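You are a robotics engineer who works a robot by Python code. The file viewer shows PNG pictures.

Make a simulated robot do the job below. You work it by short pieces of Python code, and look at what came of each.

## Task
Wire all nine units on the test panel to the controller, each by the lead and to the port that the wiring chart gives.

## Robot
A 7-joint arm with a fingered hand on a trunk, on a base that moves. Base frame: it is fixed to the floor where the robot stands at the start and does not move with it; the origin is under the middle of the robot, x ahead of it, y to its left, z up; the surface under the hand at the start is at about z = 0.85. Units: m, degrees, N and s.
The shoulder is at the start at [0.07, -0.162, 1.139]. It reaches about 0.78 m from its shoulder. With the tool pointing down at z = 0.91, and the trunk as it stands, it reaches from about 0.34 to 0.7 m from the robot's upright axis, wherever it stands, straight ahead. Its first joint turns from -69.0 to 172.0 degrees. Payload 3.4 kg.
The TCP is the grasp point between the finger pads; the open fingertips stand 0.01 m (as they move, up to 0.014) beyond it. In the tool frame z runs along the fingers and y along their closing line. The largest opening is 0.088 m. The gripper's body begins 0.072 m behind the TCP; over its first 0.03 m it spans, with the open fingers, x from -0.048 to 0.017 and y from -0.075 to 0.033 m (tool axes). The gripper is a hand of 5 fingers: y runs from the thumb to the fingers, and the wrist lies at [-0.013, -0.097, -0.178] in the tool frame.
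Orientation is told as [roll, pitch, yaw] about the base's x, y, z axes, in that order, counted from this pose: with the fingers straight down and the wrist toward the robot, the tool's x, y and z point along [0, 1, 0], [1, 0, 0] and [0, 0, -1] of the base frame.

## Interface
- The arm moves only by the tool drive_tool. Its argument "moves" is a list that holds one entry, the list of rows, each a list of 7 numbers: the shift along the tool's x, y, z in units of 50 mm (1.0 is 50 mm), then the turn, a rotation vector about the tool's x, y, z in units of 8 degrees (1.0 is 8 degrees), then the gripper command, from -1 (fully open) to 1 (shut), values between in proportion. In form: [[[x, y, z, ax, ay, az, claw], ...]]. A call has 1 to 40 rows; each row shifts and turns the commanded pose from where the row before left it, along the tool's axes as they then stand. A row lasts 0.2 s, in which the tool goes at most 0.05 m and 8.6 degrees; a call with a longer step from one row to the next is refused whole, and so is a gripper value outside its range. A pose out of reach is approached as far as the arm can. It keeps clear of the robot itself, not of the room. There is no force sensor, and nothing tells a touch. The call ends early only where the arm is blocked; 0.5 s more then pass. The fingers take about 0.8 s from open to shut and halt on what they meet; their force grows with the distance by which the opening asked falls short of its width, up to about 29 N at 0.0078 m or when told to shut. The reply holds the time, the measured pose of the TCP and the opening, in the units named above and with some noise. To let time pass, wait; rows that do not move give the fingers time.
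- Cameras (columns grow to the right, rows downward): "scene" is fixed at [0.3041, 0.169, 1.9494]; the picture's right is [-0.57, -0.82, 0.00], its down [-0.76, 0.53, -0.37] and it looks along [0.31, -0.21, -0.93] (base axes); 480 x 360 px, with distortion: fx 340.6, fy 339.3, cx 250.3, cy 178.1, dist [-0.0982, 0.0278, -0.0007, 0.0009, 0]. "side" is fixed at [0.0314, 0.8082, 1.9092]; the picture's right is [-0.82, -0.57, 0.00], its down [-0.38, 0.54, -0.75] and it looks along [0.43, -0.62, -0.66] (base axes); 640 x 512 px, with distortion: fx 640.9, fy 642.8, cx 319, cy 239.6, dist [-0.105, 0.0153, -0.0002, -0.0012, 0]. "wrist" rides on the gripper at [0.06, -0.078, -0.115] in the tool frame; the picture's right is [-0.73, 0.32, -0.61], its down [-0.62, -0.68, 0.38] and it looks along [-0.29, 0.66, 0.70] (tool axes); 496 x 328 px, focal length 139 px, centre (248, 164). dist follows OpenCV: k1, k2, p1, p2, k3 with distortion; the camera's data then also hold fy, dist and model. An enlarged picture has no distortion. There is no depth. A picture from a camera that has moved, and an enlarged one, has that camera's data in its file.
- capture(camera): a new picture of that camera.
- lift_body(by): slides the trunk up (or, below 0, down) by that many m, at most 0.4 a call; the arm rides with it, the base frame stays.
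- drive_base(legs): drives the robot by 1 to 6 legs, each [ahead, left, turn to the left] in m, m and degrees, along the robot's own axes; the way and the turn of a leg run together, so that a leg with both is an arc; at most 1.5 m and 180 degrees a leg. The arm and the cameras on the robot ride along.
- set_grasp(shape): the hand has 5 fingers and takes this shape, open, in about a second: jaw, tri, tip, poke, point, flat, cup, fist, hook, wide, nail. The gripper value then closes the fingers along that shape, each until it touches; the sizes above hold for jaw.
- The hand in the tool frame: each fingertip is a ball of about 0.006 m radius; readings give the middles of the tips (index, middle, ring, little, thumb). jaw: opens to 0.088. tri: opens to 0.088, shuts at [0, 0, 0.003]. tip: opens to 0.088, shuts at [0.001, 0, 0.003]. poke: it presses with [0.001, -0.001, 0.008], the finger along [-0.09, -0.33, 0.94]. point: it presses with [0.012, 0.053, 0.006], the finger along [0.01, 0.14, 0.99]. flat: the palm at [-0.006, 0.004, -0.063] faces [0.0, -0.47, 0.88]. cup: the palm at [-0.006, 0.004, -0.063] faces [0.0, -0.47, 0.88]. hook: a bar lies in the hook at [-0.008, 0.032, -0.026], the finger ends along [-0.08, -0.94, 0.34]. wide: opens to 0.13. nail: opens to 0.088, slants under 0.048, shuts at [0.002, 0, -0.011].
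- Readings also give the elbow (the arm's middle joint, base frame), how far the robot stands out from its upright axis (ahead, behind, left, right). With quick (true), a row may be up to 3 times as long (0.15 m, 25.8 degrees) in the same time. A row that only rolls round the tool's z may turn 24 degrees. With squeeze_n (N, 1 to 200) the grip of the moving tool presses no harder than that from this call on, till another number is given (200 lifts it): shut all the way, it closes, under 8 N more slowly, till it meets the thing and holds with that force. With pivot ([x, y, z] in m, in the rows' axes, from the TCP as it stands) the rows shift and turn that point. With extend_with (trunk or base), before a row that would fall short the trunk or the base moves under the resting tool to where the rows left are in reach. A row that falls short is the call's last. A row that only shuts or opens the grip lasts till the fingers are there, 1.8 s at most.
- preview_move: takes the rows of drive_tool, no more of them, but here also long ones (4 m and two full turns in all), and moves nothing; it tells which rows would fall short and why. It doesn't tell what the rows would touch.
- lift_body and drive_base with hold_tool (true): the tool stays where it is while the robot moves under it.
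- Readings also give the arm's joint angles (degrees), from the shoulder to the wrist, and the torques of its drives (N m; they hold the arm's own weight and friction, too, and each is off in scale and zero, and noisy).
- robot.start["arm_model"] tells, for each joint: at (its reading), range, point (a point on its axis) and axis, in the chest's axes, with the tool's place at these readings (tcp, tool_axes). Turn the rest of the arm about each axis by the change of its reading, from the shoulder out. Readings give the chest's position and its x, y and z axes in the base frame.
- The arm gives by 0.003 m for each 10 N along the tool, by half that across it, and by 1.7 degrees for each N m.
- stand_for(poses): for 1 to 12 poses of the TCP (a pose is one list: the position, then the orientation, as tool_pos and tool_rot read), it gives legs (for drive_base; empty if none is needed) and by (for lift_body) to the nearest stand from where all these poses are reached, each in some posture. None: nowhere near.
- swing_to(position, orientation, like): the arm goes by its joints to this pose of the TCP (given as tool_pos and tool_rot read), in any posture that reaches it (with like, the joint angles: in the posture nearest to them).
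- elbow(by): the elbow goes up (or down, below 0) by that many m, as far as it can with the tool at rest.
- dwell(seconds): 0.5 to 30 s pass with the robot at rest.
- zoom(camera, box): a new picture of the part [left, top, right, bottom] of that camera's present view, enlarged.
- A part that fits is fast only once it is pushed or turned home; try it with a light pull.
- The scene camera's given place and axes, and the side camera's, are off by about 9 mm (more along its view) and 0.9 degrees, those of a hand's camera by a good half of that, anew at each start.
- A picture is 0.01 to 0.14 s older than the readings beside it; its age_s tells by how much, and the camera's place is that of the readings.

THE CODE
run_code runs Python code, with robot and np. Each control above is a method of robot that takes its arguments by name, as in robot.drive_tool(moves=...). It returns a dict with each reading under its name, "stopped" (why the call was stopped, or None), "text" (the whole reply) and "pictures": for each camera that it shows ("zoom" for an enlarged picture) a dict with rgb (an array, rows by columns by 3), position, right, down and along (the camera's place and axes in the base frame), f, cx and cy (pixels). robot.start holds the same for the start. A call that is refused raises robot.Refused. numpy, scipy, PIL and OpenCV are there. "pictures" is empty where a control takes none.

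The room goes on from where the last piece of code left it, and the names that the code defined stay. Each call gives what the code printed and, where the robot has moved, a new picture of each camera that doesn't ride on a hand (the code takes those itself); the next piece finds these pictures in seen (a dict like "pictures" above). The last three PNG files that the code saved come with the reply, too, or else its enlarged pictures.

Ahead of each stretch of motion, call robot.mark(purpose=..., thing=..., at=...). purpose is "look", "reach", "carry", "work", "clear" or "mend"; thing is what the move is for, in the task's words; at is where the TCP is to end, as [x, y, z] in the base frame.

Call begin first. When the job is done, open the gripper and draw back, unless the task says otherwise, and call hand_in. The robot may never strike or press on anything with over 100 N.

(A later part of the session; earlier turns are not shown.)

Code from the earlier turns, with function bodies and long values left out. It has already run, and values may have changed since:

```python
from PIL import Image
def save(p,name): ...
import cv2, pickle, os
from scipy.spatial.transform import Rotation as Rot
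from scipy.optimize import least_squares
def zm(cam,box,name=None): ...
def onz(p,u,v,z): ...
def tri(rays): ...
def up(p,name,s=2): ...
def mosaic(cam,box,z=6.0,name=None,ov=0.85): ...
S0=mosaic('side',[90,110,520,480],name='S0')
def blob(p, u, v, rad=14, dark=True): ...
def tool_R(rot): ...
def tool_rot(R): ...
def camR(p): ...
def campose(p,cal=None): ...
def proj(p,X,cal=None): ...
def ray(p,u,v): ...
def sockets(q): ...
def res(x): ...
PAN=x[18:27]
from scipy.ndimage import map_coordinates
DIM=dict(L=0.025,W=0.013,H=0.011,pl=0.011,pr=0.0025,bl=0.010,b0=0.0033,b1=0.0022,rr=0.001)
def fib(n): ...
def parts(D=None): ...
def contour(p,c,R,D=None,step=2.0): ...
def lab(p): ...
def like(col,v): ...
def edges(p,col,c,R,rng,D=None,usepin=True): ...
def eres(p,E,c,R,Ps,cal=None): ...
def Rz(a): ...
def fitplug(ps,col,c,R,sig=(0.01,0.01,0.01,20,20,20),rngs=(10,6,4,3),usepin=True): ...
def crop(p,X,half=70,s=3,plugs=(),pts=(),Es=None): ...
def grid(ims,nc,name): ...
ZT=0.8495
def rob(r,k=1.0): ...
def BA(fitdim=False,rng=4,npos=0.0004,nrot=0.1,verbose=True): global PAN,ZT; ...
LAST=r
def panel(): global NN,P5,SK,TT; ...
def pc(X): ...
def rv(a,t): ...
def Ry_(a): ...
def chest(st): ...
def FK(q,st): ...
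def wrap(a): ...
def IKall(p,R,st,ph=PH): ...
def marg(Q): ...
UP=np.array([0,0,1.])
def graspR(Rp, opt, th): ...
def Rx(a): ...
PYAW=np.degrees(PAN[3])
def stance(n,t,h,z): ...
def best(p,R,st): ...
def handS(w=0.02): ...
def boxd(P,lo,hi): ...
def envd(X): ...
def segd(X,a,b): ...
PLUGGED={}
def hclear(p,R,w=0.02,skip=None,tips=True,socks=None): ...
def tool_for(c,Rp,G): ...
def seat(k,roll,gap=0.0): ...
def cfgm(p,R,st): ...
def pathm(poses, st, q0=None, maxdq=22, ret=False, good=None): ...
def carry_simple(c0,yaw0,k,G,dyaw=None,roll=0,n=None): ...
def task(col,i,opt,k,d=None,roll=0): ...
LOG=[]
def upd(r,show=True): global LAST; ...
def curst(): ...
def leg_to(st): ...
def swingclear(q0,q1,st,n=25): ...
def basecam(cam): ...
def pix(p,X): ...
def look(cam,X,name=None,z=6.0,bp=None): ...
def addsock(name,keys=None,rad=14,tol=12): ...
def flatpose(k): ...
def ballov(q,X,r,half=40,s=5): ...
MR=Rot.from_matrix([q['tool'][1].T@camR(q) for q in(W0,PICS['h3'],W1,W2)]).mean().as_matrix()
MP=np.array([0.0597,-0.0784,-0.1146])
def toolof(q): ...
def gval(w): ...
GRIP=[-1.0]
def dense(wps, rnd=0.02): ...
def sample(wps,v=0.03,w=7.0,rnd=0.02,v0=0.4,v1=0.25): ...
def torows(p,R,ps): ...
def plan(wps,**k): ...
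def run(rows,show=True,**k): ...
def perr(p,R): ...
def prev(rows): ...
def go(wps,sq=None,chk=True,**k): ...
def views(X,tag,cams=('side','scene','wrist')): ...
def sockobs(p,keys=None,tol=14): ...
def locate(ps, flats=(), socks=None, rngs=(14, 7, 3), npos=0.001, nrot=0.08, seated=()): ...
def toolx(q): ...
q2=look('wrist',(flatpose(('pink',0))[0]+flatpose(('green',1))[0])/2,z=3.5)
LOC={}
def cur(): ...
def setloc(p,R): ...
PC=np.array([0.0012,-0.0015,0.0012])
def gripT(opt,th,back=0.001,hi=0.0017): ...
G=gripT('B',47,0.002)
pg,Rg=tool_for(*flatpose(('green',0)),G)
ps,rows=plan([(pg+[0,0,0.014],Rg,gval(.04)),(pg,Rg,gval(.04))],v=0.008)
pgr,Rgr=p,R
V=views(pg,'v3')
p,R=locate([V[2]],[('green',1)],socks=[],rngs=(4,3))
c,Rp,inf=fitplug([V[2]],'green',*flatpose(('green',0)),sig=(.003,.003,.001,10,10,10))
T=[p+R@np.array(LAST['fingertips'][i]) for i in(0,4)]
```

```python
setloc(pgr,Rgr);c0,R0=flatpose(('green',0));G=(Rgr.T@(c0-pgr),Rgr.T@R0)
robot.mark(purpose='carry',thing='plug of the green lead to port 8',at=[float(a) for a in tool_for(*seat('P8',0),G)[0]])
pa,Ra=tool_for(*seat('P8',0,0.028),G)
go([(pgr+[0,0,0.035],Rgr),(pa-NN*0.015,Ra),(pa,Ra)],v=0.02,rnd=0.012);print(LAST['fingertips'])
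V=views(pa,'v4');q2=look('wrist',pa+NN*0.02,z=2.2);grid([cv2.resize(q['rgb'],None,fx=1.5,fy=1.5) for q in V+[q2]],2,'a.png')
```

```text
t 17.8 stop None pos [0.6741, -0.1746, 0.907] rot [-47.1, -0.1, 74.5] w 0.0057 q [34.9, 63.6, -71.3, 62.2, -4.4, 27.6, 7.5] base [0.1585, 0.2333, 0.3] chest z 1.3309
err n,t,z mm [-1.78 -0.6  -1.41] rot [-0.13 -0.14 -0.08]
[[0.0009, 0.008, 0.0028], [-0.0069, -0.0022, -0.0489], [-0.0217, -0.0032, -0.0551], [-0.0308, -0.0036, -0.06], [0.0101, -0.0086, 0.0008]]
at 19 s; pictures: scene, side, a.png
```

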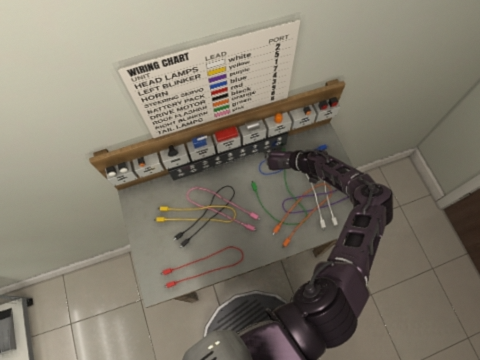

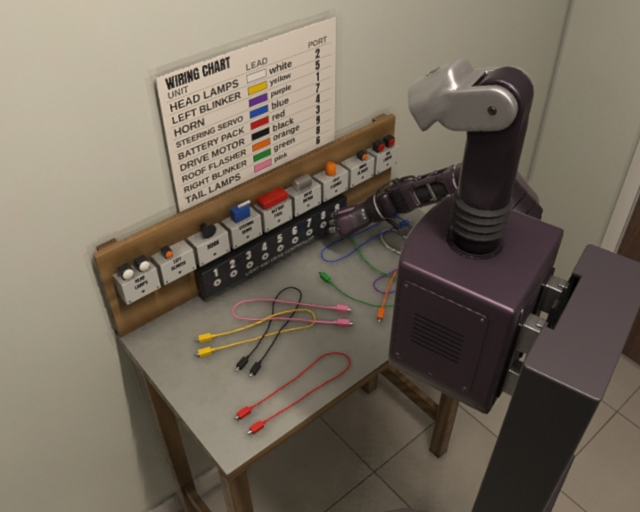

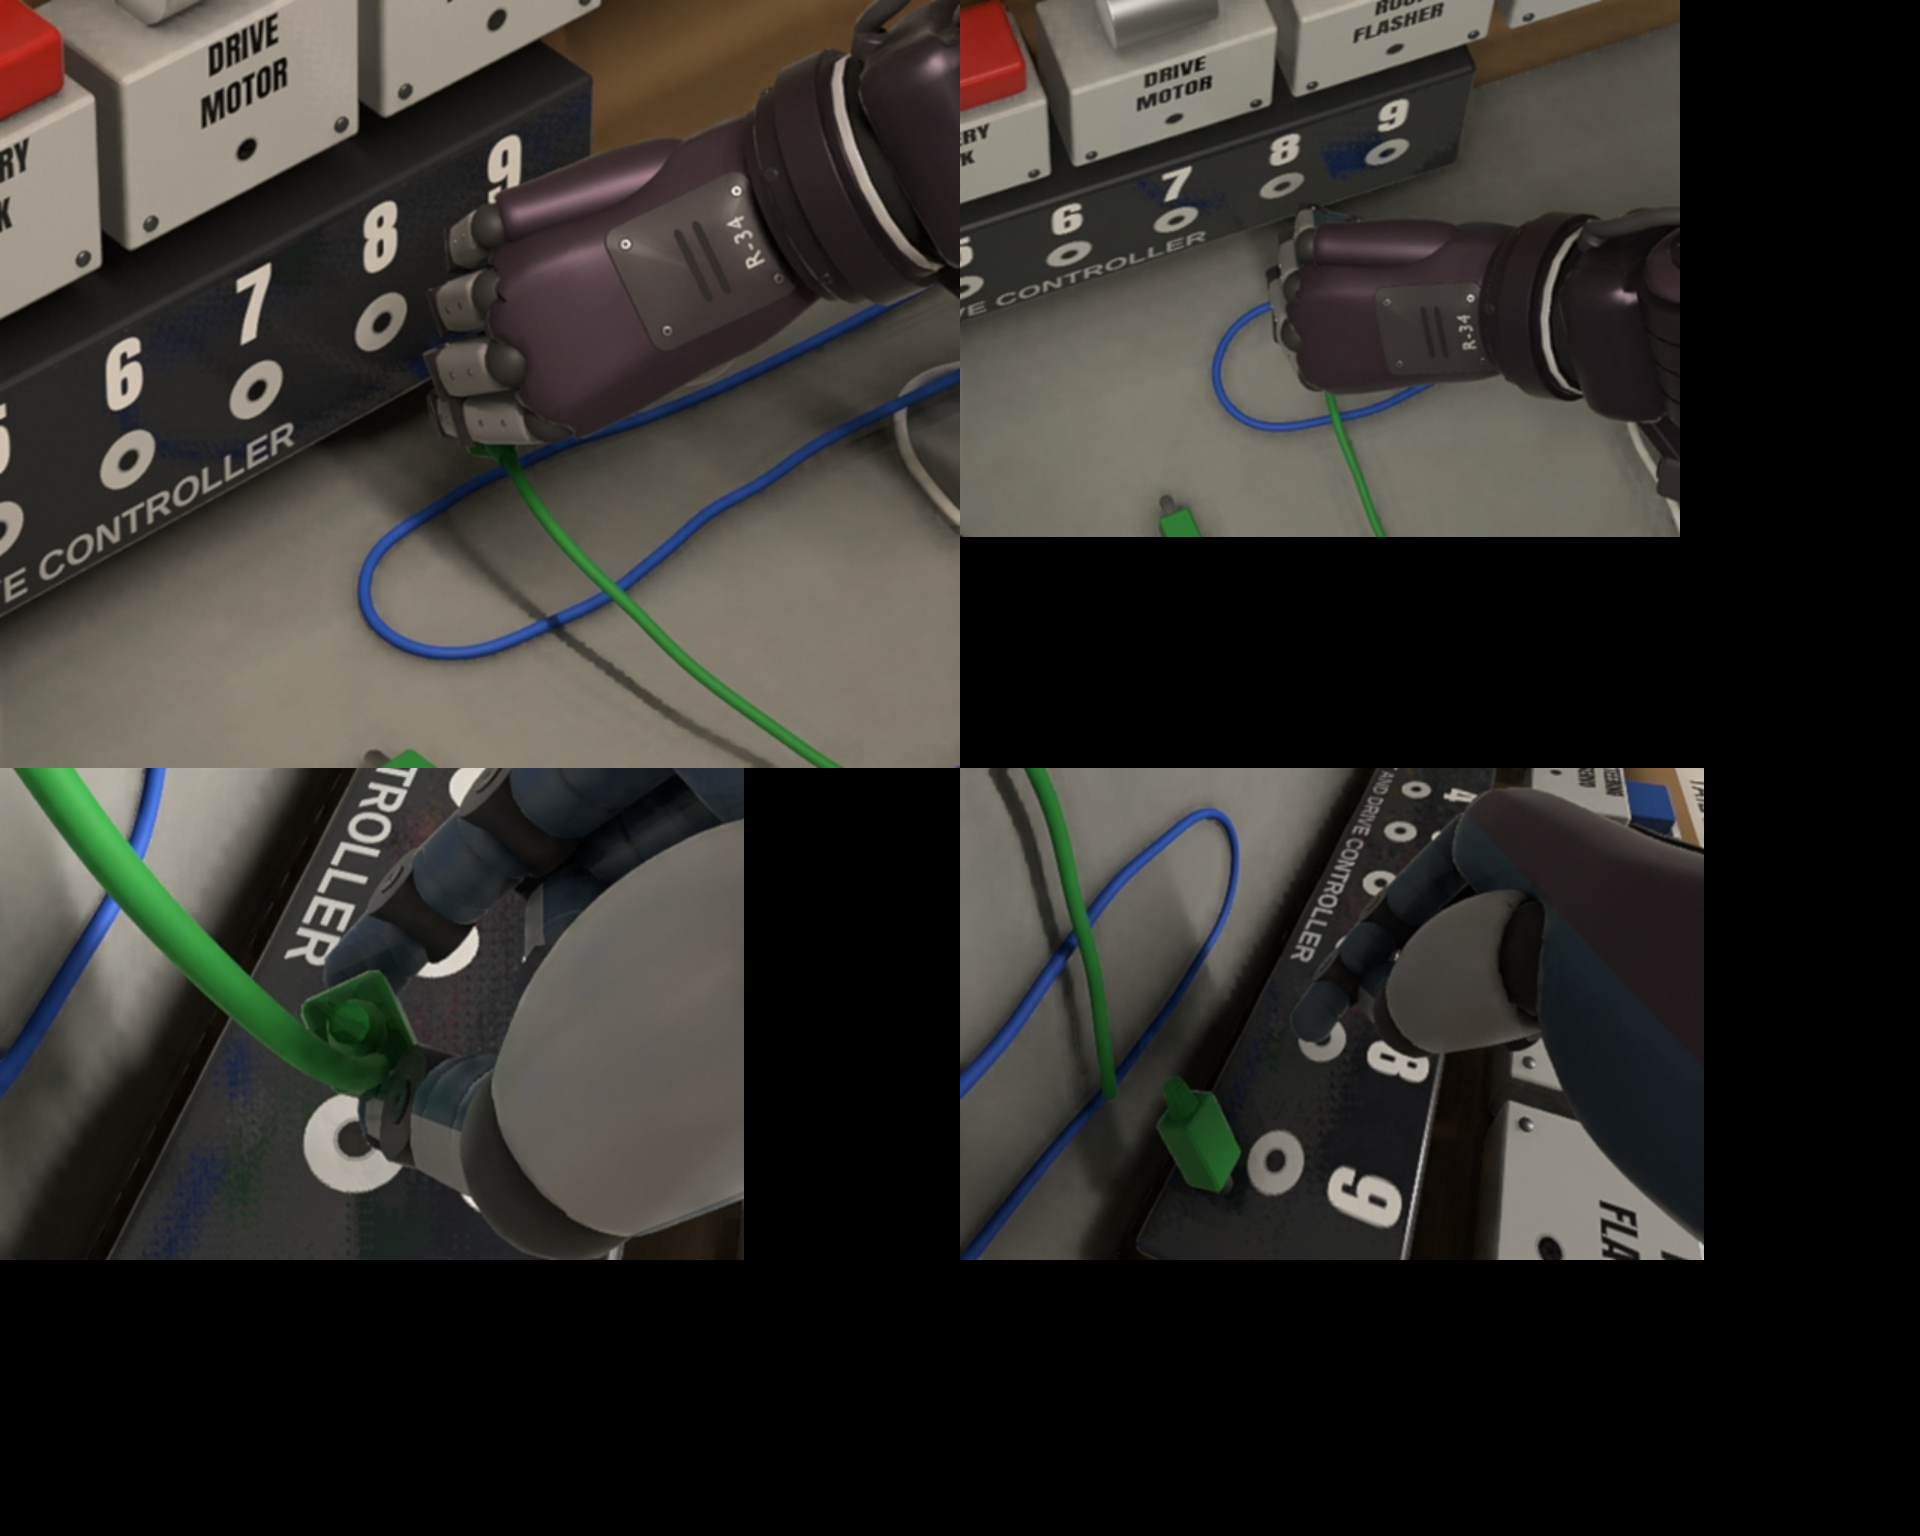

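```python
V=views(pa+[0,0,-0.03],'v5');q2=look('wrist',pa+NN*0.0+[0,0,-.04],z=1.3);grid([cv2.resize(q['rgb'],None,fx=1.5,fy=1.5) for q in V[:2]+[q2]]+[cv2.resize(zm('scene',[200,110,380,245])['rgb'],None,fx=1.5,fy=1.5)],2,'a.png')
```

```text
at 19 s; pictures: a.png
```

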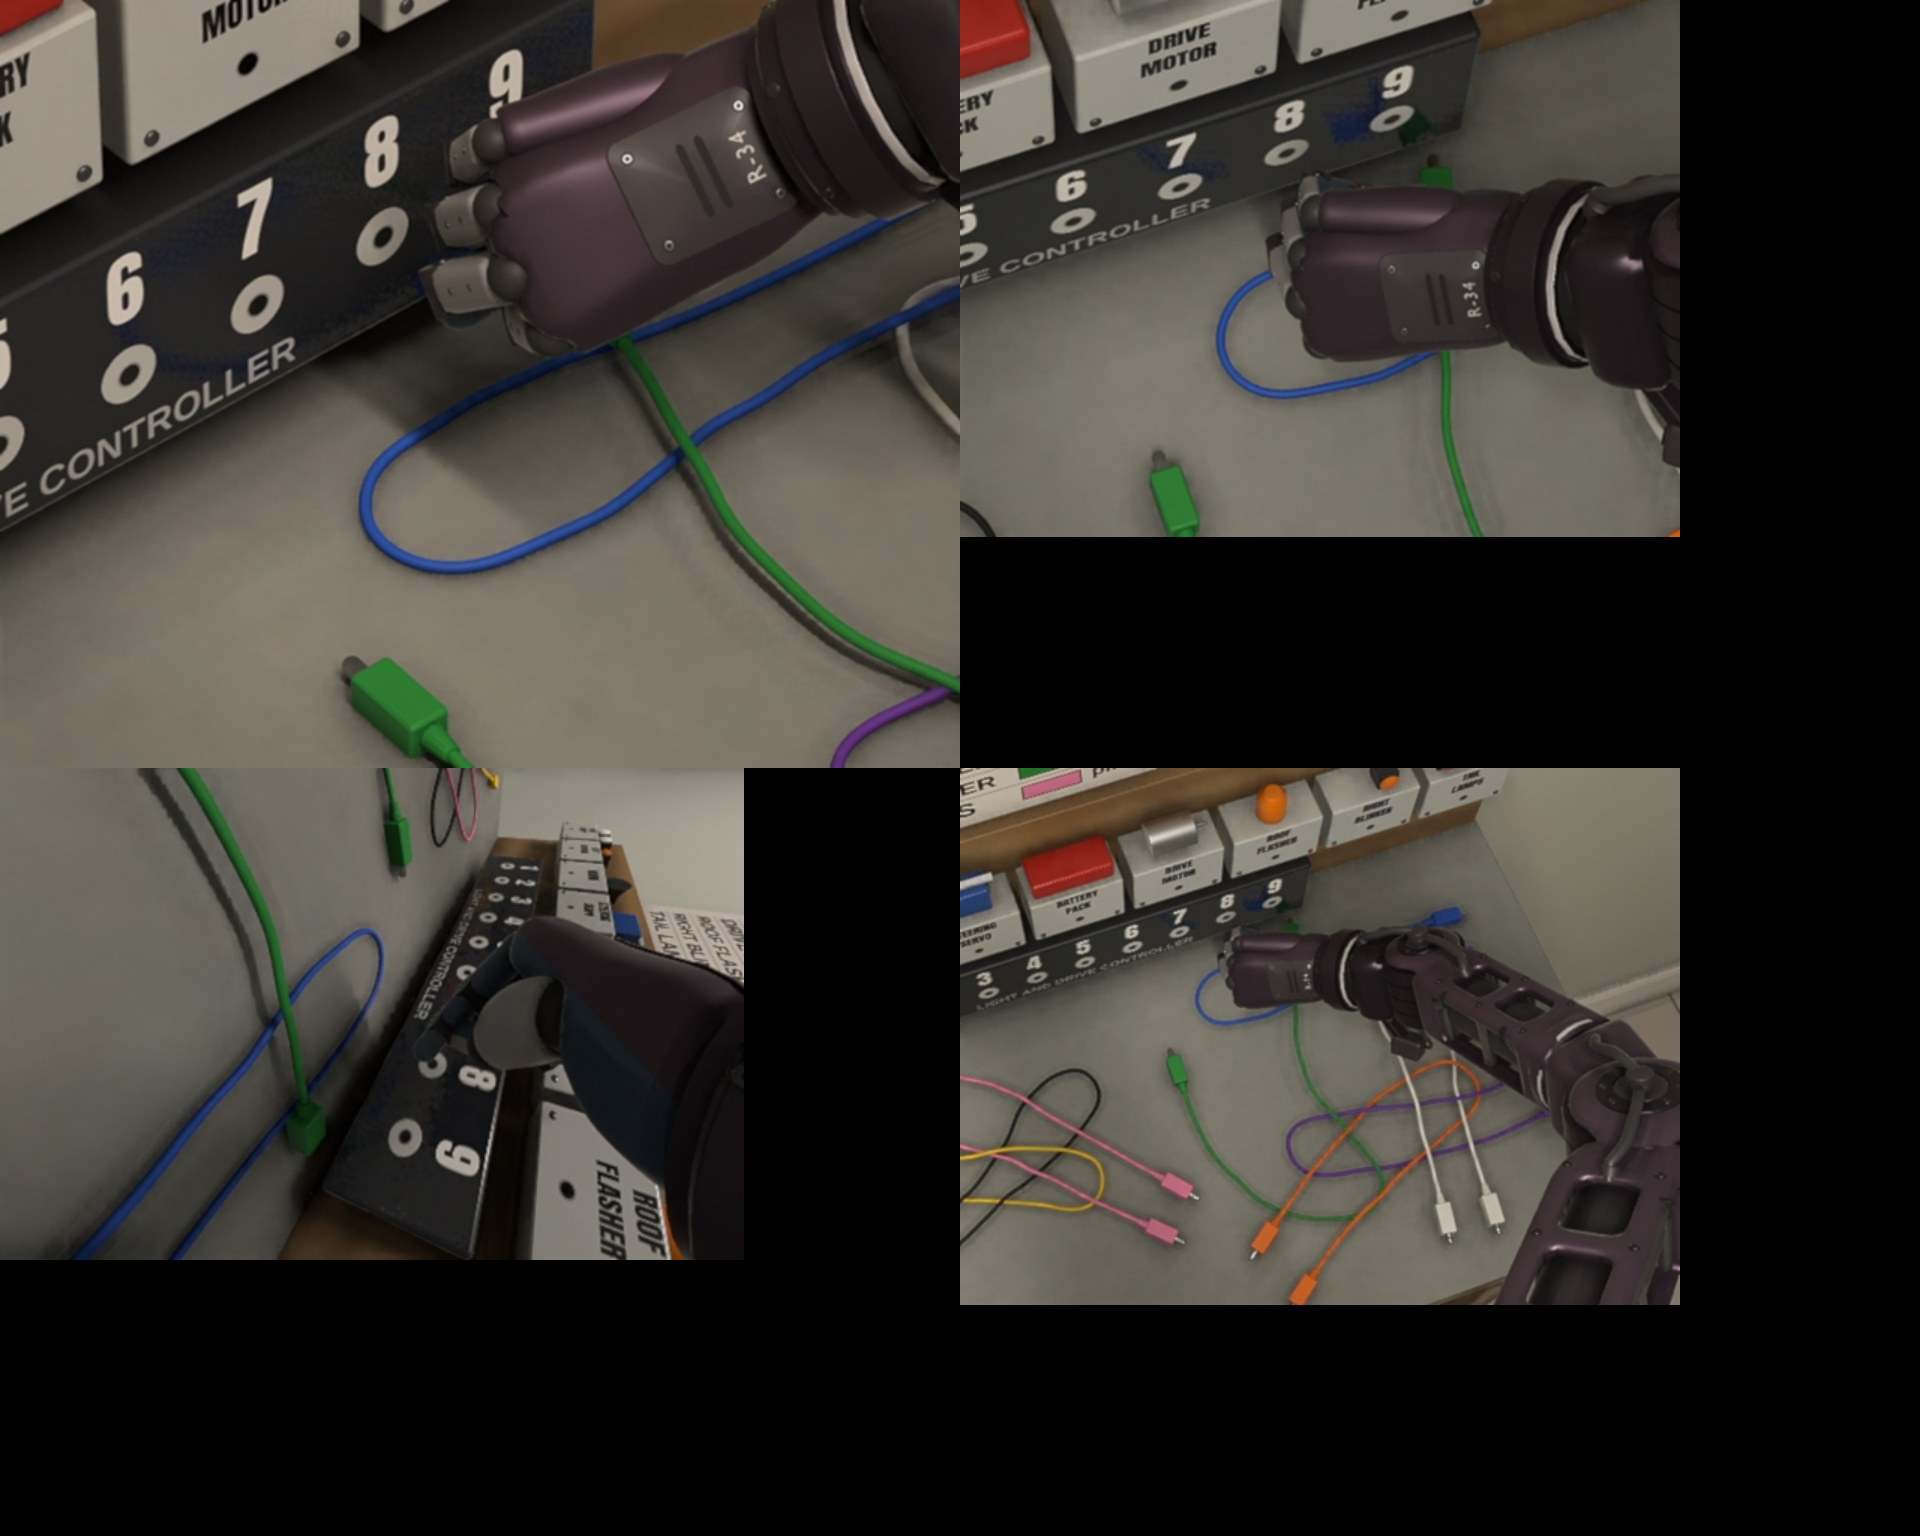

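```python
X=onz(q2,305/1.5,(1128-768)/1.5,ZT+.007);print(pc(X))
w1=look('wrist',X,z=5);w2=look('wrist',SK['P8'],z=4);w3=look('wrist',SK['P4'],z=5)
p,R=locate([w1,w2,w3],socks=['P1','P2','P3','P4','P5','P9'],rngs=(12,6,3));setloc(p,R)
X=onz(w1,*proj(w1,X),ZT+.007)
best_=None
for yw in(-45,-30,-15):
    c,Rp,inf=fitplug([w1,V[1]],'green',X,Rz(yw),sig=(.006,.006,.002,15,8,20),rngs=(20,12,6,3));print(pc(c),Rot.from_matrix(Rp).as_euler('xyz',degrees=True),inf['n'],inf['med'])
    if best_ is None or inf['n'][0]>best_[0]:best_=(inf['n'][0],c,Rp)
_,c,Rp=best_
grid([crop(w1,c,120,3,[(c,Rp)]),crop(V[1],c,60,6,[(c,Rp)])],2,'a.png')
```

```text
[-0.0219  0.192   0.8598]
locate shift [0.24 0.09 0.94] rot [-0.01  0.02 -0.  ] sd [0.37 0.35 0.78] edges [] socks [('P1', [-0.1, -0.0]), ('P2', [-0.1, 0.1]), ('P3', [-0.0, -0.0]), ('P4', [0.0, -0.1]), ('P5', [0.2, 0.1])]
[-0.0206  0.1913  0.861 ] [ -0.5231   8.0413 -33.0273] [181, 25] [0.24, 0.37]
[-0.0206  0.1913  0.861 ] [ -0.5144   8.0509 -33.0113] [181, 25] [0.23, 0.37]
[-0.0207  0.1913  0.8611] [ -0.5561   8.065  -32.9823] [180, 25] [0.24, 0.45]
at 19 s; pictures: a.png
```

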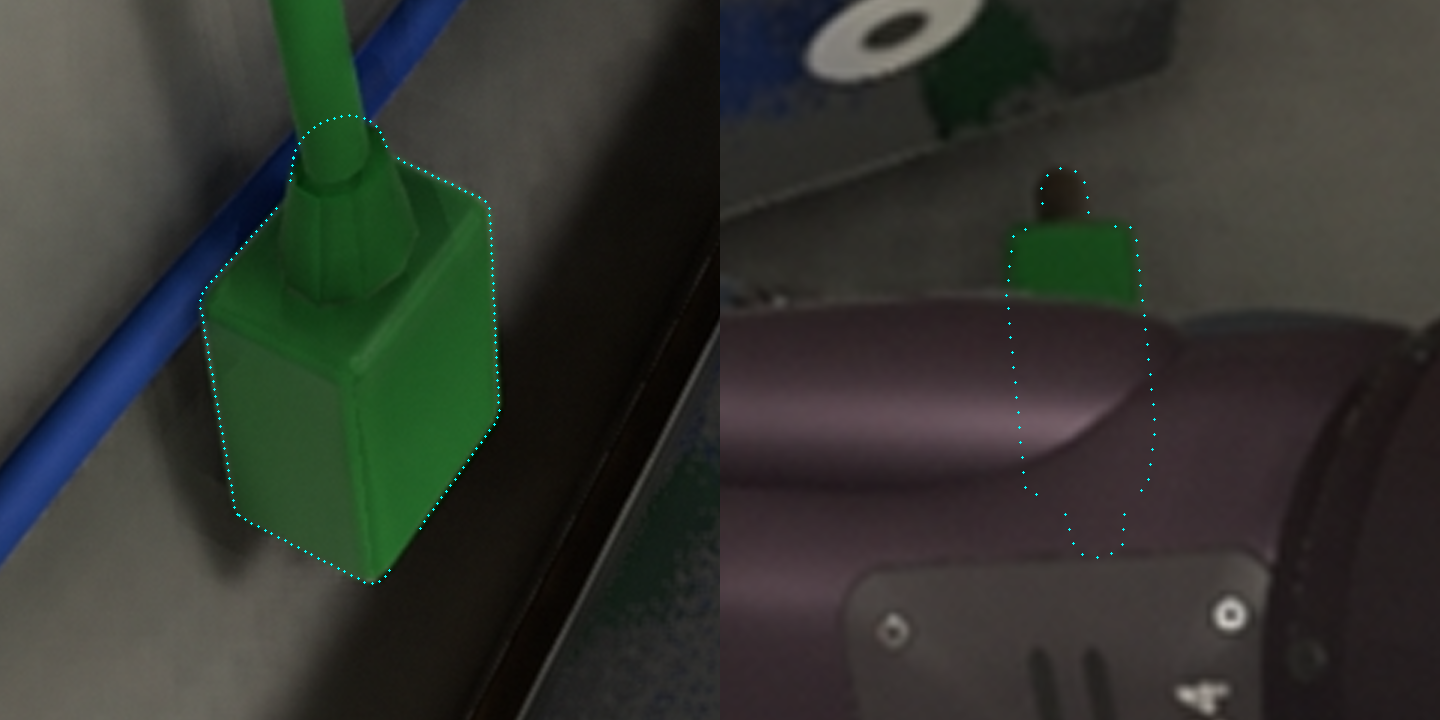

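```python
def graspat(c,Rp,opt,th,back=0.002,hi=0.001):
    G=gripT(opt,th,back,hi);return (*tool_for(c,Rp,G),G)
Rp=Rz(-33)@Rot.from_euler('y',8,degrees=True).as_matrix();cg=c.copy();Rgp=Rp
for th in(47,52,57):
    pg,Rg,G=graspat(c,Rp,'B',th,0.003,0.0005);print(th,hclear(pg,Rg,0.03,tips=False),hclear(pg+[0,0,.02],Rg,0.03),hclear(*tool_for(*seat('P8',0),G)))
pg,Rg,G=graspat(c,Rp,'B',54,0.003,0.0005)
robot.mark(purpose='mend',thing='plug of the green lead',at=[float(a) for a in pg])
GRIP[0]=gval(.034)
go([(pg+[0,0,0.04]-NN*.012,Rg,gval(.034)),(pg+[0,0,0.018]-NN*.004,Rg,gval(.034))],v=0.015,rnd=0.008);print(LAST['fingertips'])
w1=look('wrist',c,z=4);w3=look('wrist',SK['P5'],z=5)
p,R=locate([w1,w3],socks=['P2','P3','P4','P5','P6'],seated=[('green',c,Rp)]);setloc(p,R);print(p-(pg+[0,0,0.018]-NN*.004))
T=[p+R@np.array(LAST['fingertips'][i]) for i in(0,4)]
grid([crop(w1,c+[0,0,.008],140,2.5,[(c,Rp)],T)],1,'a.png')
```

```text
47 (np.float64(0.0026679530480212075), np.int64(14)) (np.float64(0.0026679530480212075), np.int64(14)) (np.float64(0.007369882118826019), np.int64(5))
52 (np.float64(0.00720031691117471), np.int64(14)) (np.float64(0.00720031691117471), np.int64(14)) (np.float64(0.007347503846302026), np.int64(5))
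57 (np.float64(0.00917383115189508), np.int64(1)) (np.float64(0.009057748620538727), np.int64(0)) (np.float64(0.007341543151314766), np.int64(5))
t 21.4 stop None pos [0.676, -0.2319, 0.8798] rot [-45.9, 0.3, 57.1] w 0.0314 q [30.2, 59.7, -65.1, 53.5, 2.3, 19.9, 7.5] base [0.1585, 0.2333, 0.3] chest z 1.3309
err n,t,z mm [ 0.94 -3.05 -0.93] rot [-0.25  0.27  0.1 ]
[[0.0, 0.0231, 0.004], [-0.0074, -0.0035, -0.0386], [-0.0205, -0.006, -0.0457], [-0.0295, -0.0067, -0.0515], [0.0005, -0.0241, 0.0027]]
locate shift [-0.02 -1.26  0.95] rot [-0.    0.03 -0.01] sd [0.25 0.26 0.29] edges [54, 0] socks [('P4', [0.1, -0.3]), ('P5', [-0.0, 0.1]), ('P6', [-0.2, 0.1])]
[0.0013 0.0012 0.001 ]
at 21 s; pictures: scene, side, a.png
```

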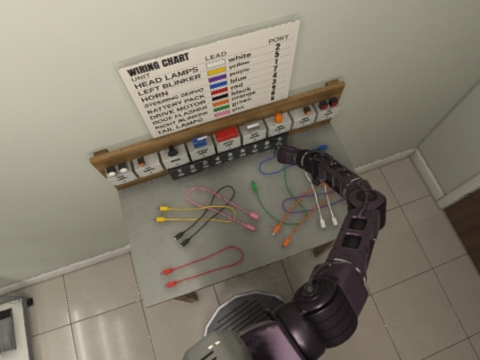

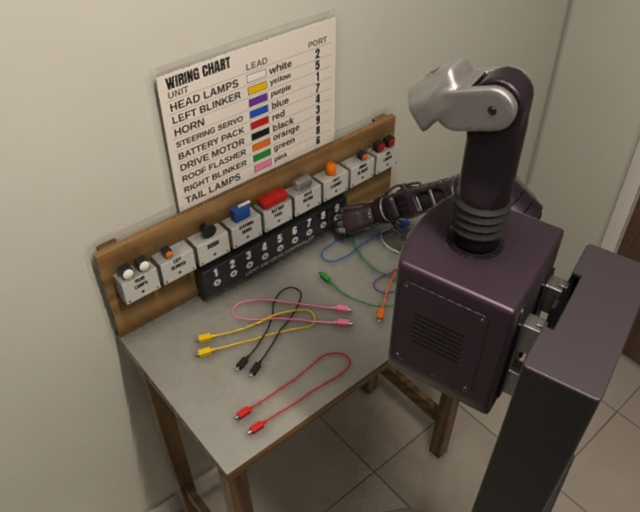

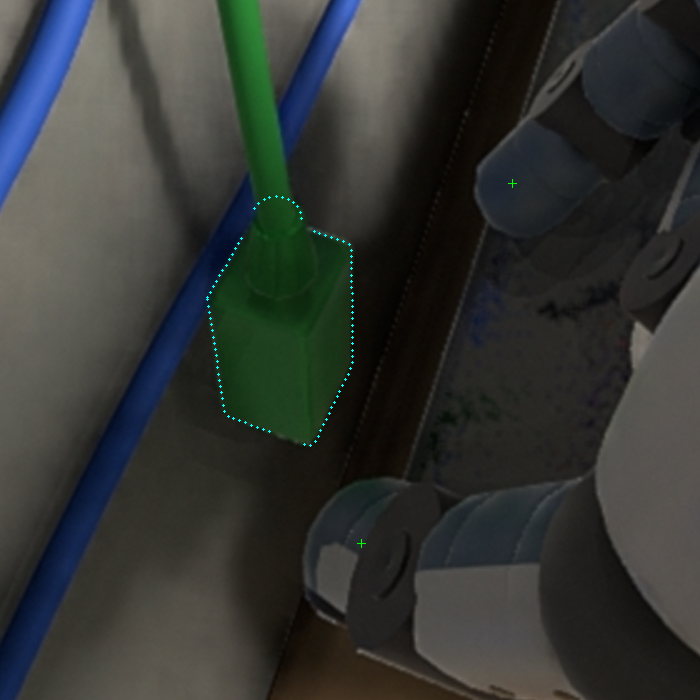

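```python
PC=np.array([0.0003,-0.0005,0.003])
pg,Rg,G=graspat(c,Rp,'B',54,0.003,0.0005)
setloc(p-np.array([.0013,.0012,.001])*0.4,R)
ps,rows=plan([(pg,Rg,gval(.034))],v=0.008);run(rows);perr(pg,Rg)
w1=look('wrist',c,z=4);w3=look('wrist',SK['P5'],z=5)
p,R=locate([w1,w3],socks=['P2','P3','P4','P5','P6'],seated=[('green',c,Rp)]);print('pinch in plug frame',(p+R@PC-c)@Rp);pgr,Rgr=p,R
if np.abs((p-pg)@Rp).max()<0.0025:
    run([[0,0,0,0,0,0,1.0]],squeeze_n=8);print(LAST['fingertips'])
    w1=look('wrist',c,z=4);w3=look('wrist',SK['P5'],z=5);p,R=locate([w1,w3],socks=['P2','P3','P4','P5','P6'])
    c2,R2,inf=fitplug([w1],'green',c,Rp,sig=(.002,.002,.001,10,10,10));print((c2-c)@Rp,Rot.from_matrix(Rp.T@R2).as_euler('xyz',degrees=True),inf['med'],inf['sd'])
    T=[p+R@np.array(LAST['fingertips'][i]) for i in(0,4)]
    grid([crop(w1,c,110,3,[(c2,R2)],T),crop(w1,c,110,3)],2,'a.png')
```

```text
t 22.6 stop None pos [0.6744, -0.2344, 0.862] rot [-45.9, -0.2, 57.2] w 0.0314 q [30.0, 55.3, -64.1, 45.3, 2.2, 24.5, 5.9] base [0.1585, 0.2333, 0.3] chest z 1.3309
err n,t,z mm [-0.63 -0.88 -2.22] rot [0.18 0.03 0.19]
locate shift [-0.32 -0.78  1.87] rot [-0.    0.06  0.02] sd [0.22 0.25 0.31] edges [58, 0] socks [('P4', [0.1, -0.1]), ('P5', [0.0, 0.1]), ('P6', [0.0, -0.0])]
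pinch in plug frame [-0.0028  0.0001  0.0003]
t 24.5 stop None pos [0.6746, -0.2343, 0.8623] rot [-45.9, -0.2, 57.2] w 0.0069 q [30.1, 55.4, -64.1, 45.4, 2.2, 24.5, 5.9] base [0.1585, 0.2333, 0.3] chest z 1.3309
[[0.0014, 0.0083, 0.004], [-0.0071, -0.0031, -0.0438], [-0.0212, -0.0057, -0.05], [-0.0295, -0.0069, -0.0545], [-0.0004, -0.0135, 0.0021]]
locate shift [-0.08 -0.52  1.86] rot [0.   0.05 0.03] sd [0.41 0.39 0.73] edges [] socks [('P4', [0.1, -0.2]), ('P5', [0.0, 0.1]), ('P6', [0.0, 0.1])]
[-0.0003 -0.0019  0.    ] [-1.4118 -0.6208 -3.481 ] [0.21] [1.1896 0.1867 0.3503 0.9465 0.4746 1.1009]
at 24 s; pictures: scene, side, a.png
```

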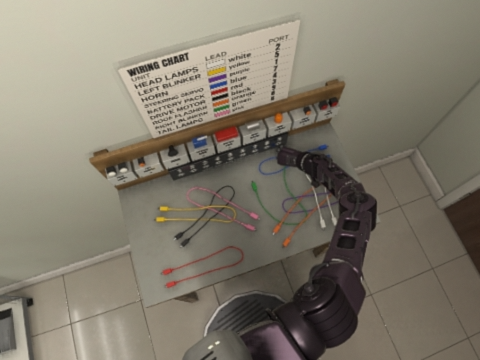

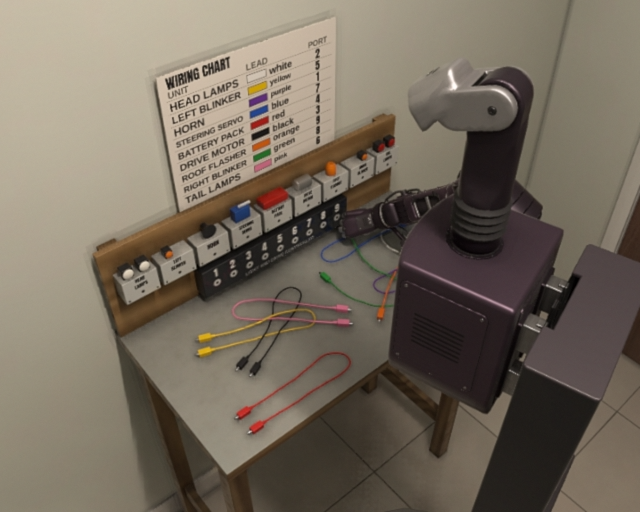

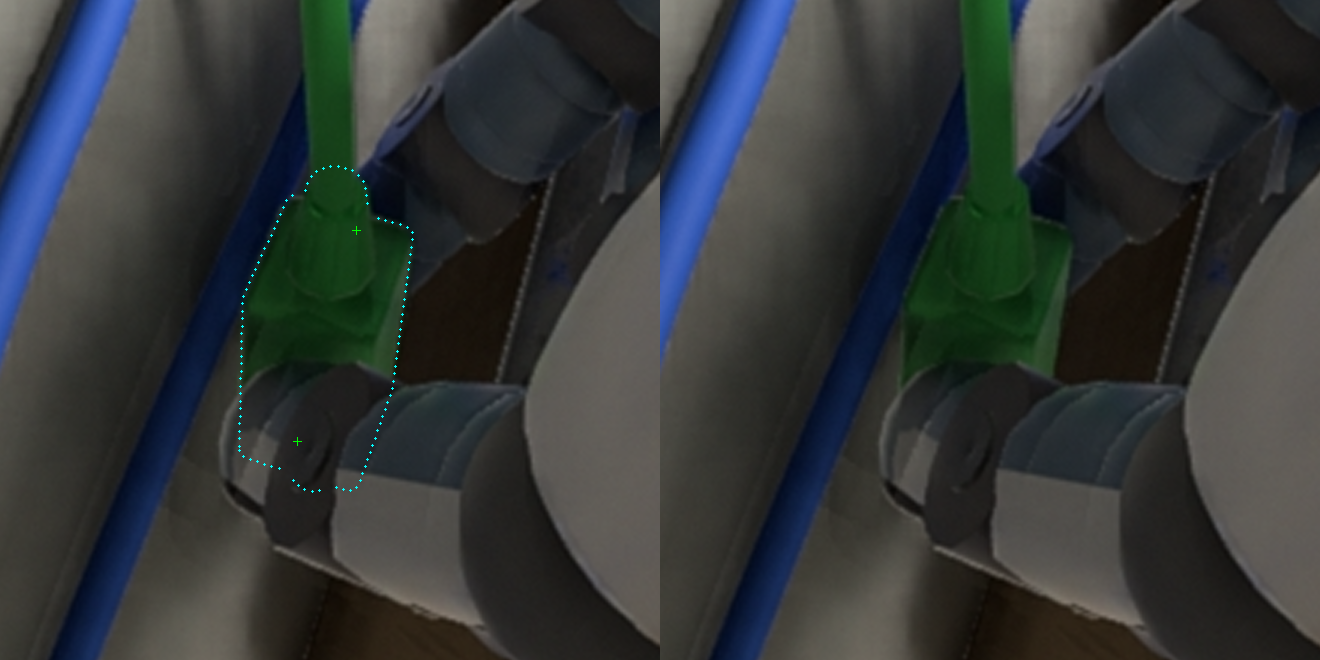

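```python
setloc(p,R);G=(R.T@(c2-p),R.T@R2)
robot.mark(purpose='carry',thing='plug of the green lead to port 8',at=[float(a) for a in tool_for(*seat('P8',0),G)[0]])
pa,Ra=tool_for(*seat('P8',0,0.020),G)
go([(p+[0,0,0.025]-NN*.018,R),(pa-NN*0.012,Ra),(pa,Ra)],v=0.015,rnd=0.01);print(LAST['fingertips'])
X=SK['P8']-NN*.02
V=views(X,'v6');w3=look('wrist',SK['P5'],z=5);p,R=locate([V[2],w3],socks=['P2','P3','P4','P5','P6','P7','P9']);print(p-pa)
c,Rp,inf=fitplug([V[2]],'green',p+R@G[0],R@G[1],sig=(.002,.002,.002,10,10,10));print(pc(c)-pc(SK['P8']),Rot.from_matrix(Rz(-PYAW)@Rp).as_euler('xyz',degrees=True),inf['med'],inf['sd'])
grid([crop(V[2],c,110,3,[(c,Rp)]),crop(V[0],X,82,4,[(c,Rp)]),crop(V[1],X,66,5,[(c,Rp)]),crop(V[2],c,110,3),crop(V[0],X,82,4),crop(V[1],X,66,5)],3,'a.png')
```

```text
t 27.3 stop None pos [0.6792, -0.1742, 0.9049] rot [-53.5, -2.1, 78.1] w 0.0065 q [28.6, 59.9, -61.5, 55.5, -3.4, 35.8, -2.1] base [0.1585, 0.2333, 0.3] chest z 1.3309
err n,t,z mm [-0.49  0.4  -1.44] rot [ 0.44 -0.23 -0.29]
[[0.0018, 0.0075, 0.0044], [-0.0071, -0.0028, -0.0495], [-0.0202, -0.0051, -0.0548], [-0.031, -0.0049, -0.0585], [0.0005, -0.0146, 0.0037]]
locate shift [ 0.06 -0.25  0.08] rot [-0. -0. -0.] sd [0.39 0.39 0.89] edges [] socks [('P3', [-0.1, -0.1]), ('P4', [0.0, -0.1]), ('P5', [0.0, 0.1])]
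[-0.001  -0.0011 -0.0005]
[-0.0339  0.0024 -0.0005] [ 0.2325 -0.8122  2.804 ] [0.16] [0.8351 0.3319 0.1538 0.6921 0.3173 0.6334]
at 27 s; pictures: scene, side, a.png
```

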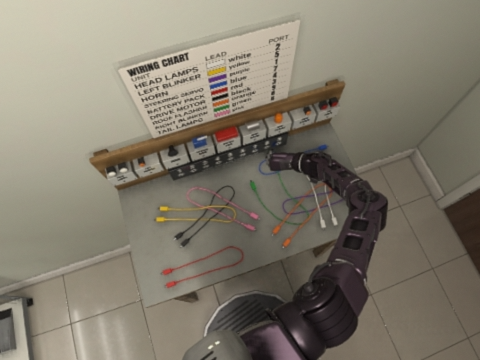

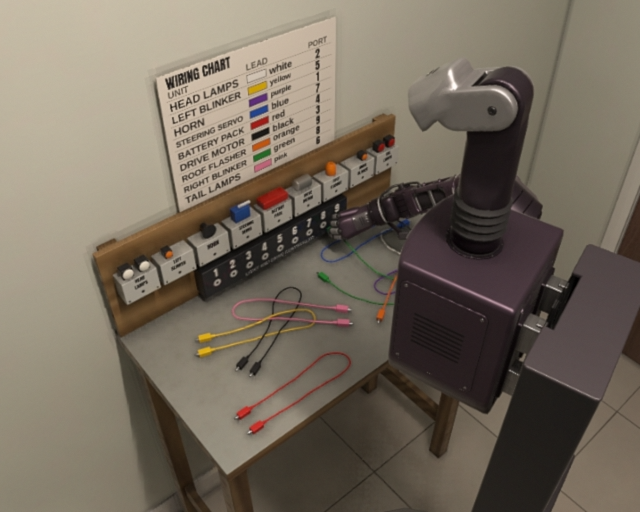

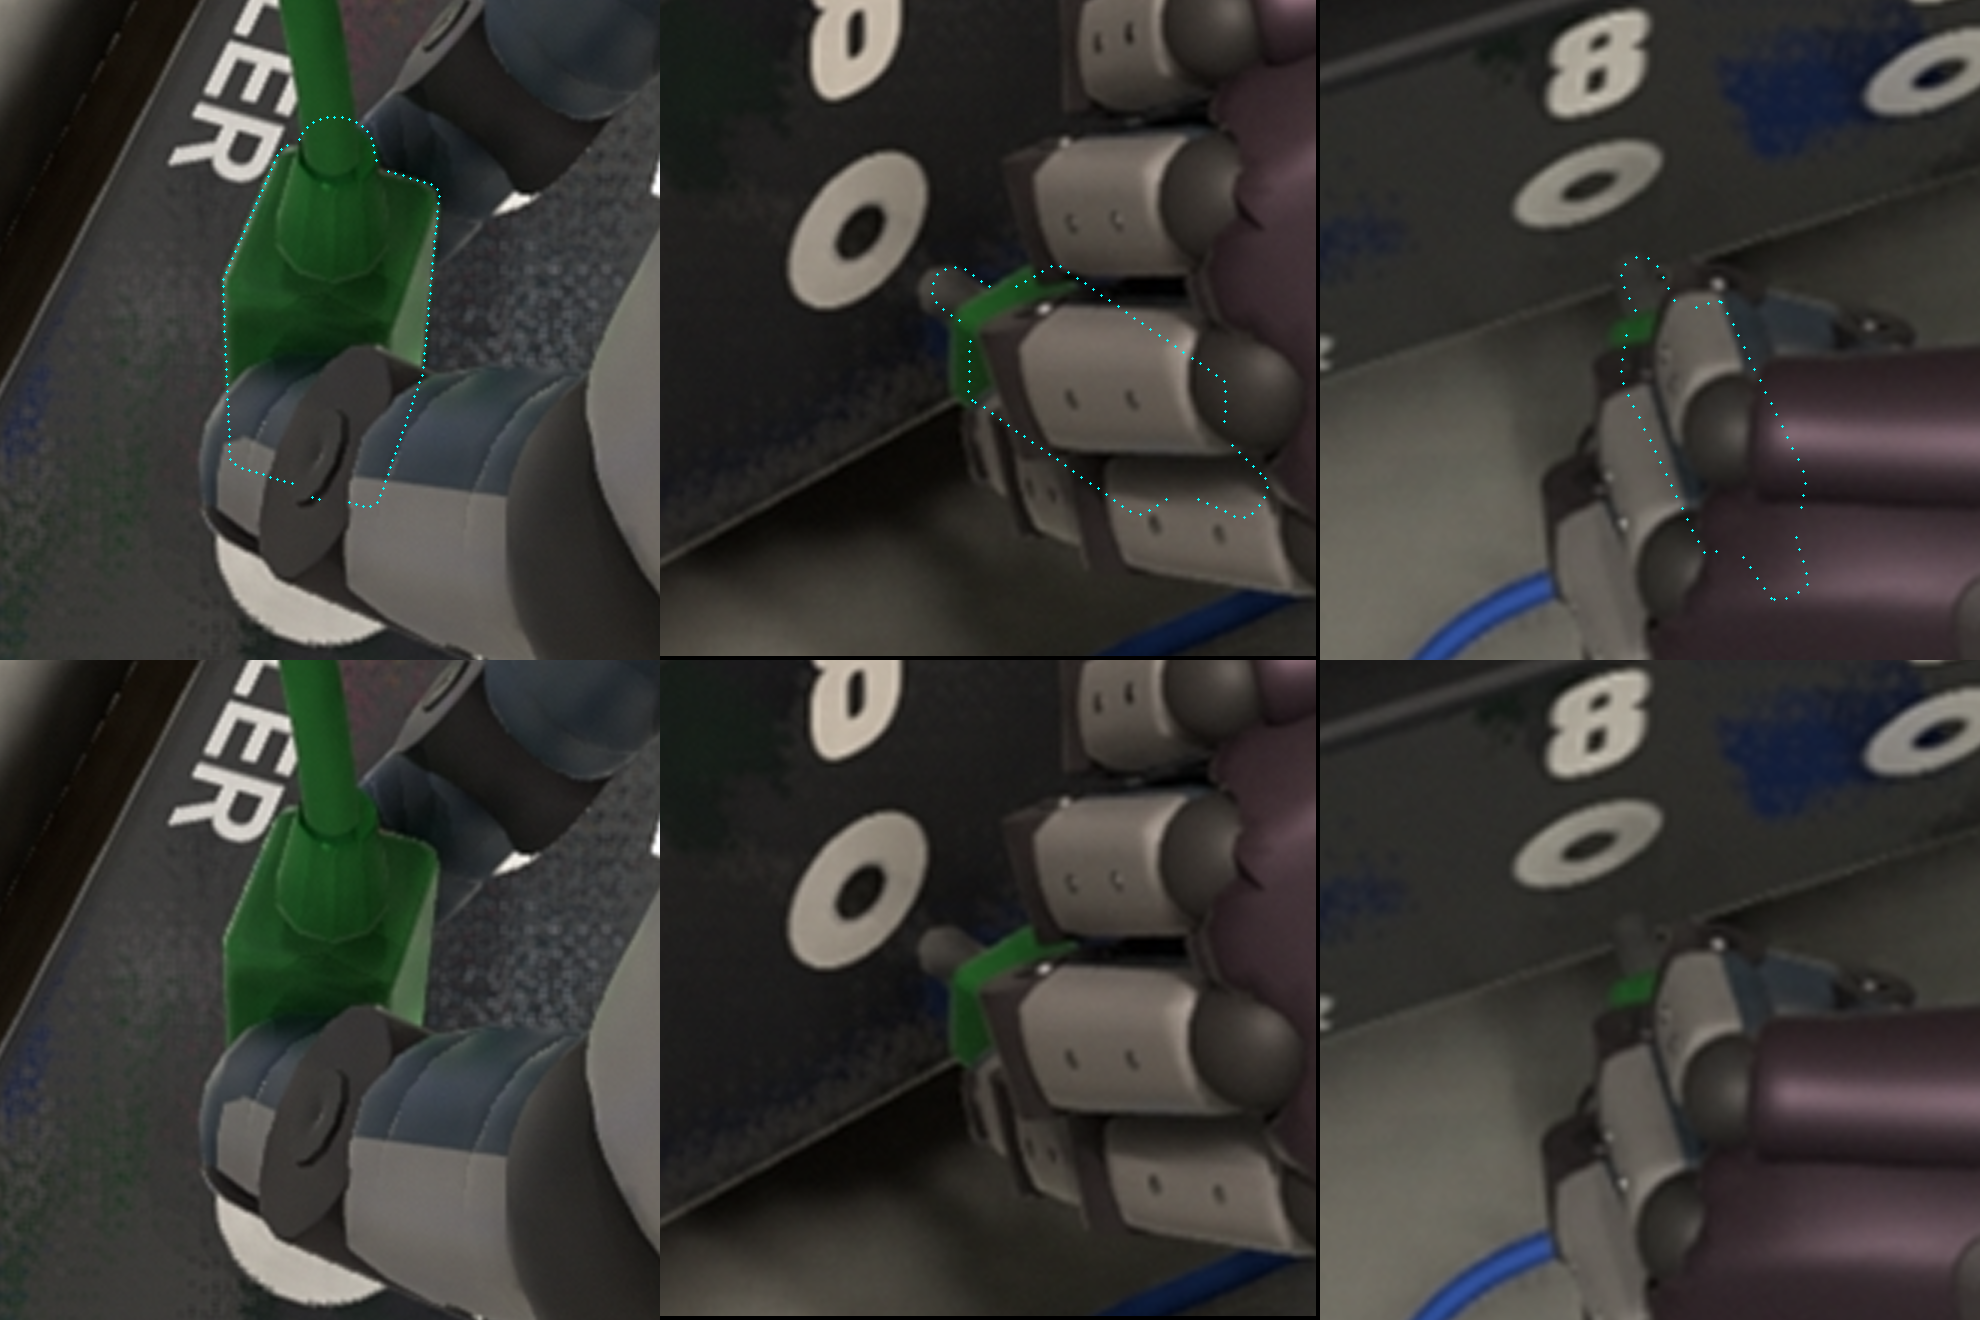

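```python
def facept(t,z):return P5+np.asarray(t)[...,None]*TT+(np.asarray(z)-P5[2])[...,None]*UP
def ortho(p,res=0.0002):
    tt,zz=np.meshgrid(np.arange(-0.39,0.39,res),np.arange(1.035,0.865,-res));u=proj(p,facept(tt,zz)).astype(np.float32)
    return cv2.remap(p['rgb'],u[...,0],u[...,1],cv2.INTER_CUBIC),tt,zz
O,tt,zz=ortho(S0);g=cv2.GaussianBlur(cv2.cvtColor(O,cv2.COLOR_RGB2GRAY).astype(np.float32),(0,0),1.0)
msk=(np.abs(tt)<0.2)&(zz>P5[2]-0.028)&(zz<P5[2]+0.037)
for i in range(9):msk|=(np.abs(tt-(i-4)*PAN[5])<0.027)&(zz>SK['U5'][2]-0.008)&(zz<SK['U5'][2]+0.037)
gy,gx=np.gradient(g);mag=np.hypot(gx,gy);ce=(cv2.Canny(g.astype(np.uint8),50,80,L2gradient=True)>0)&msk&(mag>11)
yy,xx=np.nonzero(ce);nx,ny=gx[yy,xx]/mag[yy,xx],gy[yy,xx]/mag[yy,xx];m=[map_coordinates(mag,[yy+s*ny,xx+s*nx],order=1) for s in(-1,0,1)]
d=np.clip(0.5*(m[0]-m[2])/np.minimum(m[0]-2*m[1]+m[2],-1e-3),-1,1);xs,ys=xx+d*nx,yy+d*ny
k=np.random.default_rng(0).permutation(len(xs))[:len(xs)//3]
FT=-0.39+xs[k]*0.0002;FZ=1.035-ys[k]*0.0002;FX=facept(FT,FZ);FD=(-ny[k])[:,None]*TT+(-nx[k])[:,None]*UP;FN=nx[k][:,None]*TT-ny[k][:,None]*UP
print(len(FX));O2=O.copy();O2[yy[k],xx[k]]=(255,0,0);Image.fromarray(np.r_[O2[:,:1950],O2[:,1950:3900]]).save('b.png')
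def handocc(X,o,tool,w=0.012,infl=0.002):
    # which points are hidden from o by the hand model
    p,R=tool;H=handS(w);C=p+H[:,:3]@R.T;r=H[:,3];Cs=[C[:22]];rs=[r[:22]]
    for a,b in((0,1),(1,2),(2,3),(3,4),(5,6),(6,7),(7,8),(9,10),(11,12),(13,14),(14,15),(15,16),(4,16)):
        for s in(.25,.5,.75):Cs.append([C[a]*(1-s)+C[b]*s]);rs.append([r[a]*(1-s)+r[b]*s])
    C=np.concatenate(Cs);r=np.concatenate(rs);far=np.linalg.norm(C-o,axis=1)>r+0.02;C,r=C[far],r[far]
    D=X-o;L=np.linalg.norm(D,axis=1);D=D/L[:,None];s=D@(C-o).T;dd=np.sqrt(np.maximum(((C-o)**2).sum(1)[None]-s*s,0))
    return ((dd<r[None]+infl)&(s<L[:,None]-0.002)&(s>0)).any(1)
def faceedges(p,rng,nmax=250):
    R,o=campose(p);H,W=p['rgb'].shape[:2];D=FX-o;z=D@R[:,2];dist=np.linalg.norm(D,axis=1);u=proj(p,FX)
    k=(z>0.03)&(u[:,0]>rng+5)&(u[:,0]<W-rng-5)&(u[:,1]>rng+5)&(u[:,1]<H-rng-5)&((D@NN)/dist>0.2)
    i=np.nonzero(k)[0]
    if len(i)==0:return np.zeros((0,7))
    i=i[~handocc(FX[i],o,toolx(p))] if p['cam']=='wrist' else i
    if len(i)==0:return np.zeros((0,7))
    u=u[i];d=proj(p,FX[i]+FD[i]*1e-4)-u;n=np.c_[d[:,1],-d[:,0]];n/=np.linalg.norm(n,axis=1)[:,None];n*=np.sign(((proj(p,FX[i]+FN[i]*1e-4)-u)*n).sum(1))[:,None]
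    ts=np.arange(-rng-1,rng+1.01,.5);xy=u[:,None]+ts[None,:,None]*n[:,None];v=map_coordinates(lab(p)[...,0],[xy[...,1],xy[...,0]],order=1);g=np.zeros_like(v);g[:,1:-1]=v[:,2:]-v[:,:-2]
    sc=g*np.exp(-.5*(ts/rng)**2);sc[:,:2]=0;sc[:,-2:]=0;j=np.clip(sc.argmax(1),2,len(ts)-3);a=np.arange(len(i));g0,g1,g2=g[a,j-1],g[a,j],g[a,j+1]
    t=ts[j]+np.clip(.25*(g0-g2)/np.minimum(g0-2*g1+g2,-1e-3),-.5,.5);ok=g1>6
    E=np.c_[FX[i],u+t[:,None]*n,n][ok];return E[::max(1,len(E)//nmax)]
def fres(p,E):return ((proj(p,E[:,:3])-E[:,3:5])*E[:,5:7]).sum(1)
def model3d(E,Ps):
    X=np.zeros((len(E),3))
    for k in range(3):
        m=E[:,0]==k;t=E[m,3:4];X[m]=Ps[k][E[m,1].astype(int)]*(1-t)+Ps[k][E[m,2].astype(int)]*t
    return X
def fitall(ps,col=None,c=None,R=None,sig=(.002,.002,.002,8,8,8),rngs=(10,6,4,2.5),known=(),npos=0.0012,nrot=0.08,occ=True,quiet=False):
    # hand camera's place and one plug's pose, from several pictures of one stop
    ws=[p for p in ps if p['cam']=='wrist'];Ps=parts();x=np.zeros(12);sg=np.r_[[np.radians(nrot)]*3,[npos]*3,sig[:3],np.radians(sig[3:])]
    def st(x):
        for p in ws:p['extra']=x[:6].copy()
    f=lambda x:(c+x[6:9],R@Rot.from_rotvec(x[9:]).as_matrix())
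    for rng in rngs:
        st(x);Fs=[(p,faceedges(p,rng)) for p in ws];Es=[];Ks=[]
        for p in ps if col else []:
            E=edges(p,col,*f(x),rng if p['cam']=='wrist' else max(2.5,rng*.6))
            if occ and len(E) and ws:
                cc,RR=f(x);E=E[~handocc(cc+model3d(E,Ps)@RR.T,campose(p)[1],toolx(ws[0]),infl=-0.0005 if p['cam']=='wrist' else -0.001)]
            Es.append((p,E))
        for p in ws:
            for kc,kp,kR in known:
                if (kp-p['position'])@p['along']>0.04:Ks.append((p,edges(p,kc,kp,kR,rng)[::2],kp,kR))
        def rs(x):
            st(x);k=max(rng/3,1.0);cc,RR=f(x)
            return np.concatenate([rob(fres(p,E)/.6,k)*.3 for p,E in Fs]+[rob(eres(p,E,cc,RR,Ps)/.6,k)*.5 for p,E in Es]+[rob(eres(p,E,a,b,Ps)/.6,k)*.3 for p,E,a,b in Ks]+[x/sg])
        s=least_squares(rs,x,x_scale=sg);x=s.x
    st(x);sd=np.sqrt(np.diag(np.linalg.inv(s.jac.T@s.jac)));md=lambda r:round(float(np.median(np.abs(r))),2) if len(r) else None
    if ws and not quiet:print('cam shift',(camR(ws[0])@x[3:6]*1e3).round(2),'sd',(sd[3:6]*1e3).round(2),'face',[(len(E),md(fres(p,E))) for p,E in Fs])
    out=dict(tool=toolx(ws[0]) if ws else None,Es=Es,Fs=Fs)
    if col:
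        out['c'],out['R']=f(x);out['sd']=np.r_[sd[6:9]*1e3,np.degrees(sd[9:])]
        if not quiet:print('plug',[(p['cam'],len(E),md(eres(p,E,*f(x),Ps))) for p,E in Es],'sd',out['sd'].round(2))
    return out
def rel(k,c,R):
    tip=c+R[:,0]*(DIM['L']/2+DIM['pl']);print('tip rel. socket n,t,z mm',((pc(tip)-pc(SK[k]))*1e3).round(2),'roll,pitch,yaw',Rot.from_matrix(Rz(-PYAW)@R).as_euler('xyz',degrees=True).round(1))
def show(F,name='a.png',X=None):
    ims=[];hs={'wrist':(110,3),'side':(82,4),'scene':(66,5)};seen_=set()
    for p,E in F['Es']:
        if p['cam'] in seen_:continue
        seen_.add(p['cam']);ims.append(crop(p,F['c']+F['R'][:,0]*.006,*hs[p['cam']],[(F['c'],F['R'])],Es=E))
    grid(ims,3,name)
PYAW=np.degrees(PAN[3])
w4=look('wrist',SK['P8'],z=3.5)
F=fitall([V[2],w3,w4,V[0],V[1]],'green',c,Rp);rel('P8',F['c'],F['R']);show(F)
```

```text
9507
cam shift [-0.04  0.04  0.48] sd [0.21 0.23 0.17] face [(223, 0.13), (266, 0.14), (494, 0.18)]
plug [('wrist', 77, 0.24), ('wrist', 0, None), ('wrist', 57, 0.23), ('side', 0, None), ('scene', 0, None)] sd [0.96 0.46 0.22 0.86 0.58 1.13]
tip rel. socket n,t,z mm [-11.36   1.09   0.3 ] roll,pitch,yaw [-0.  -0.7  3.1]
at 27 s; pictures: b.png, a.png
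```

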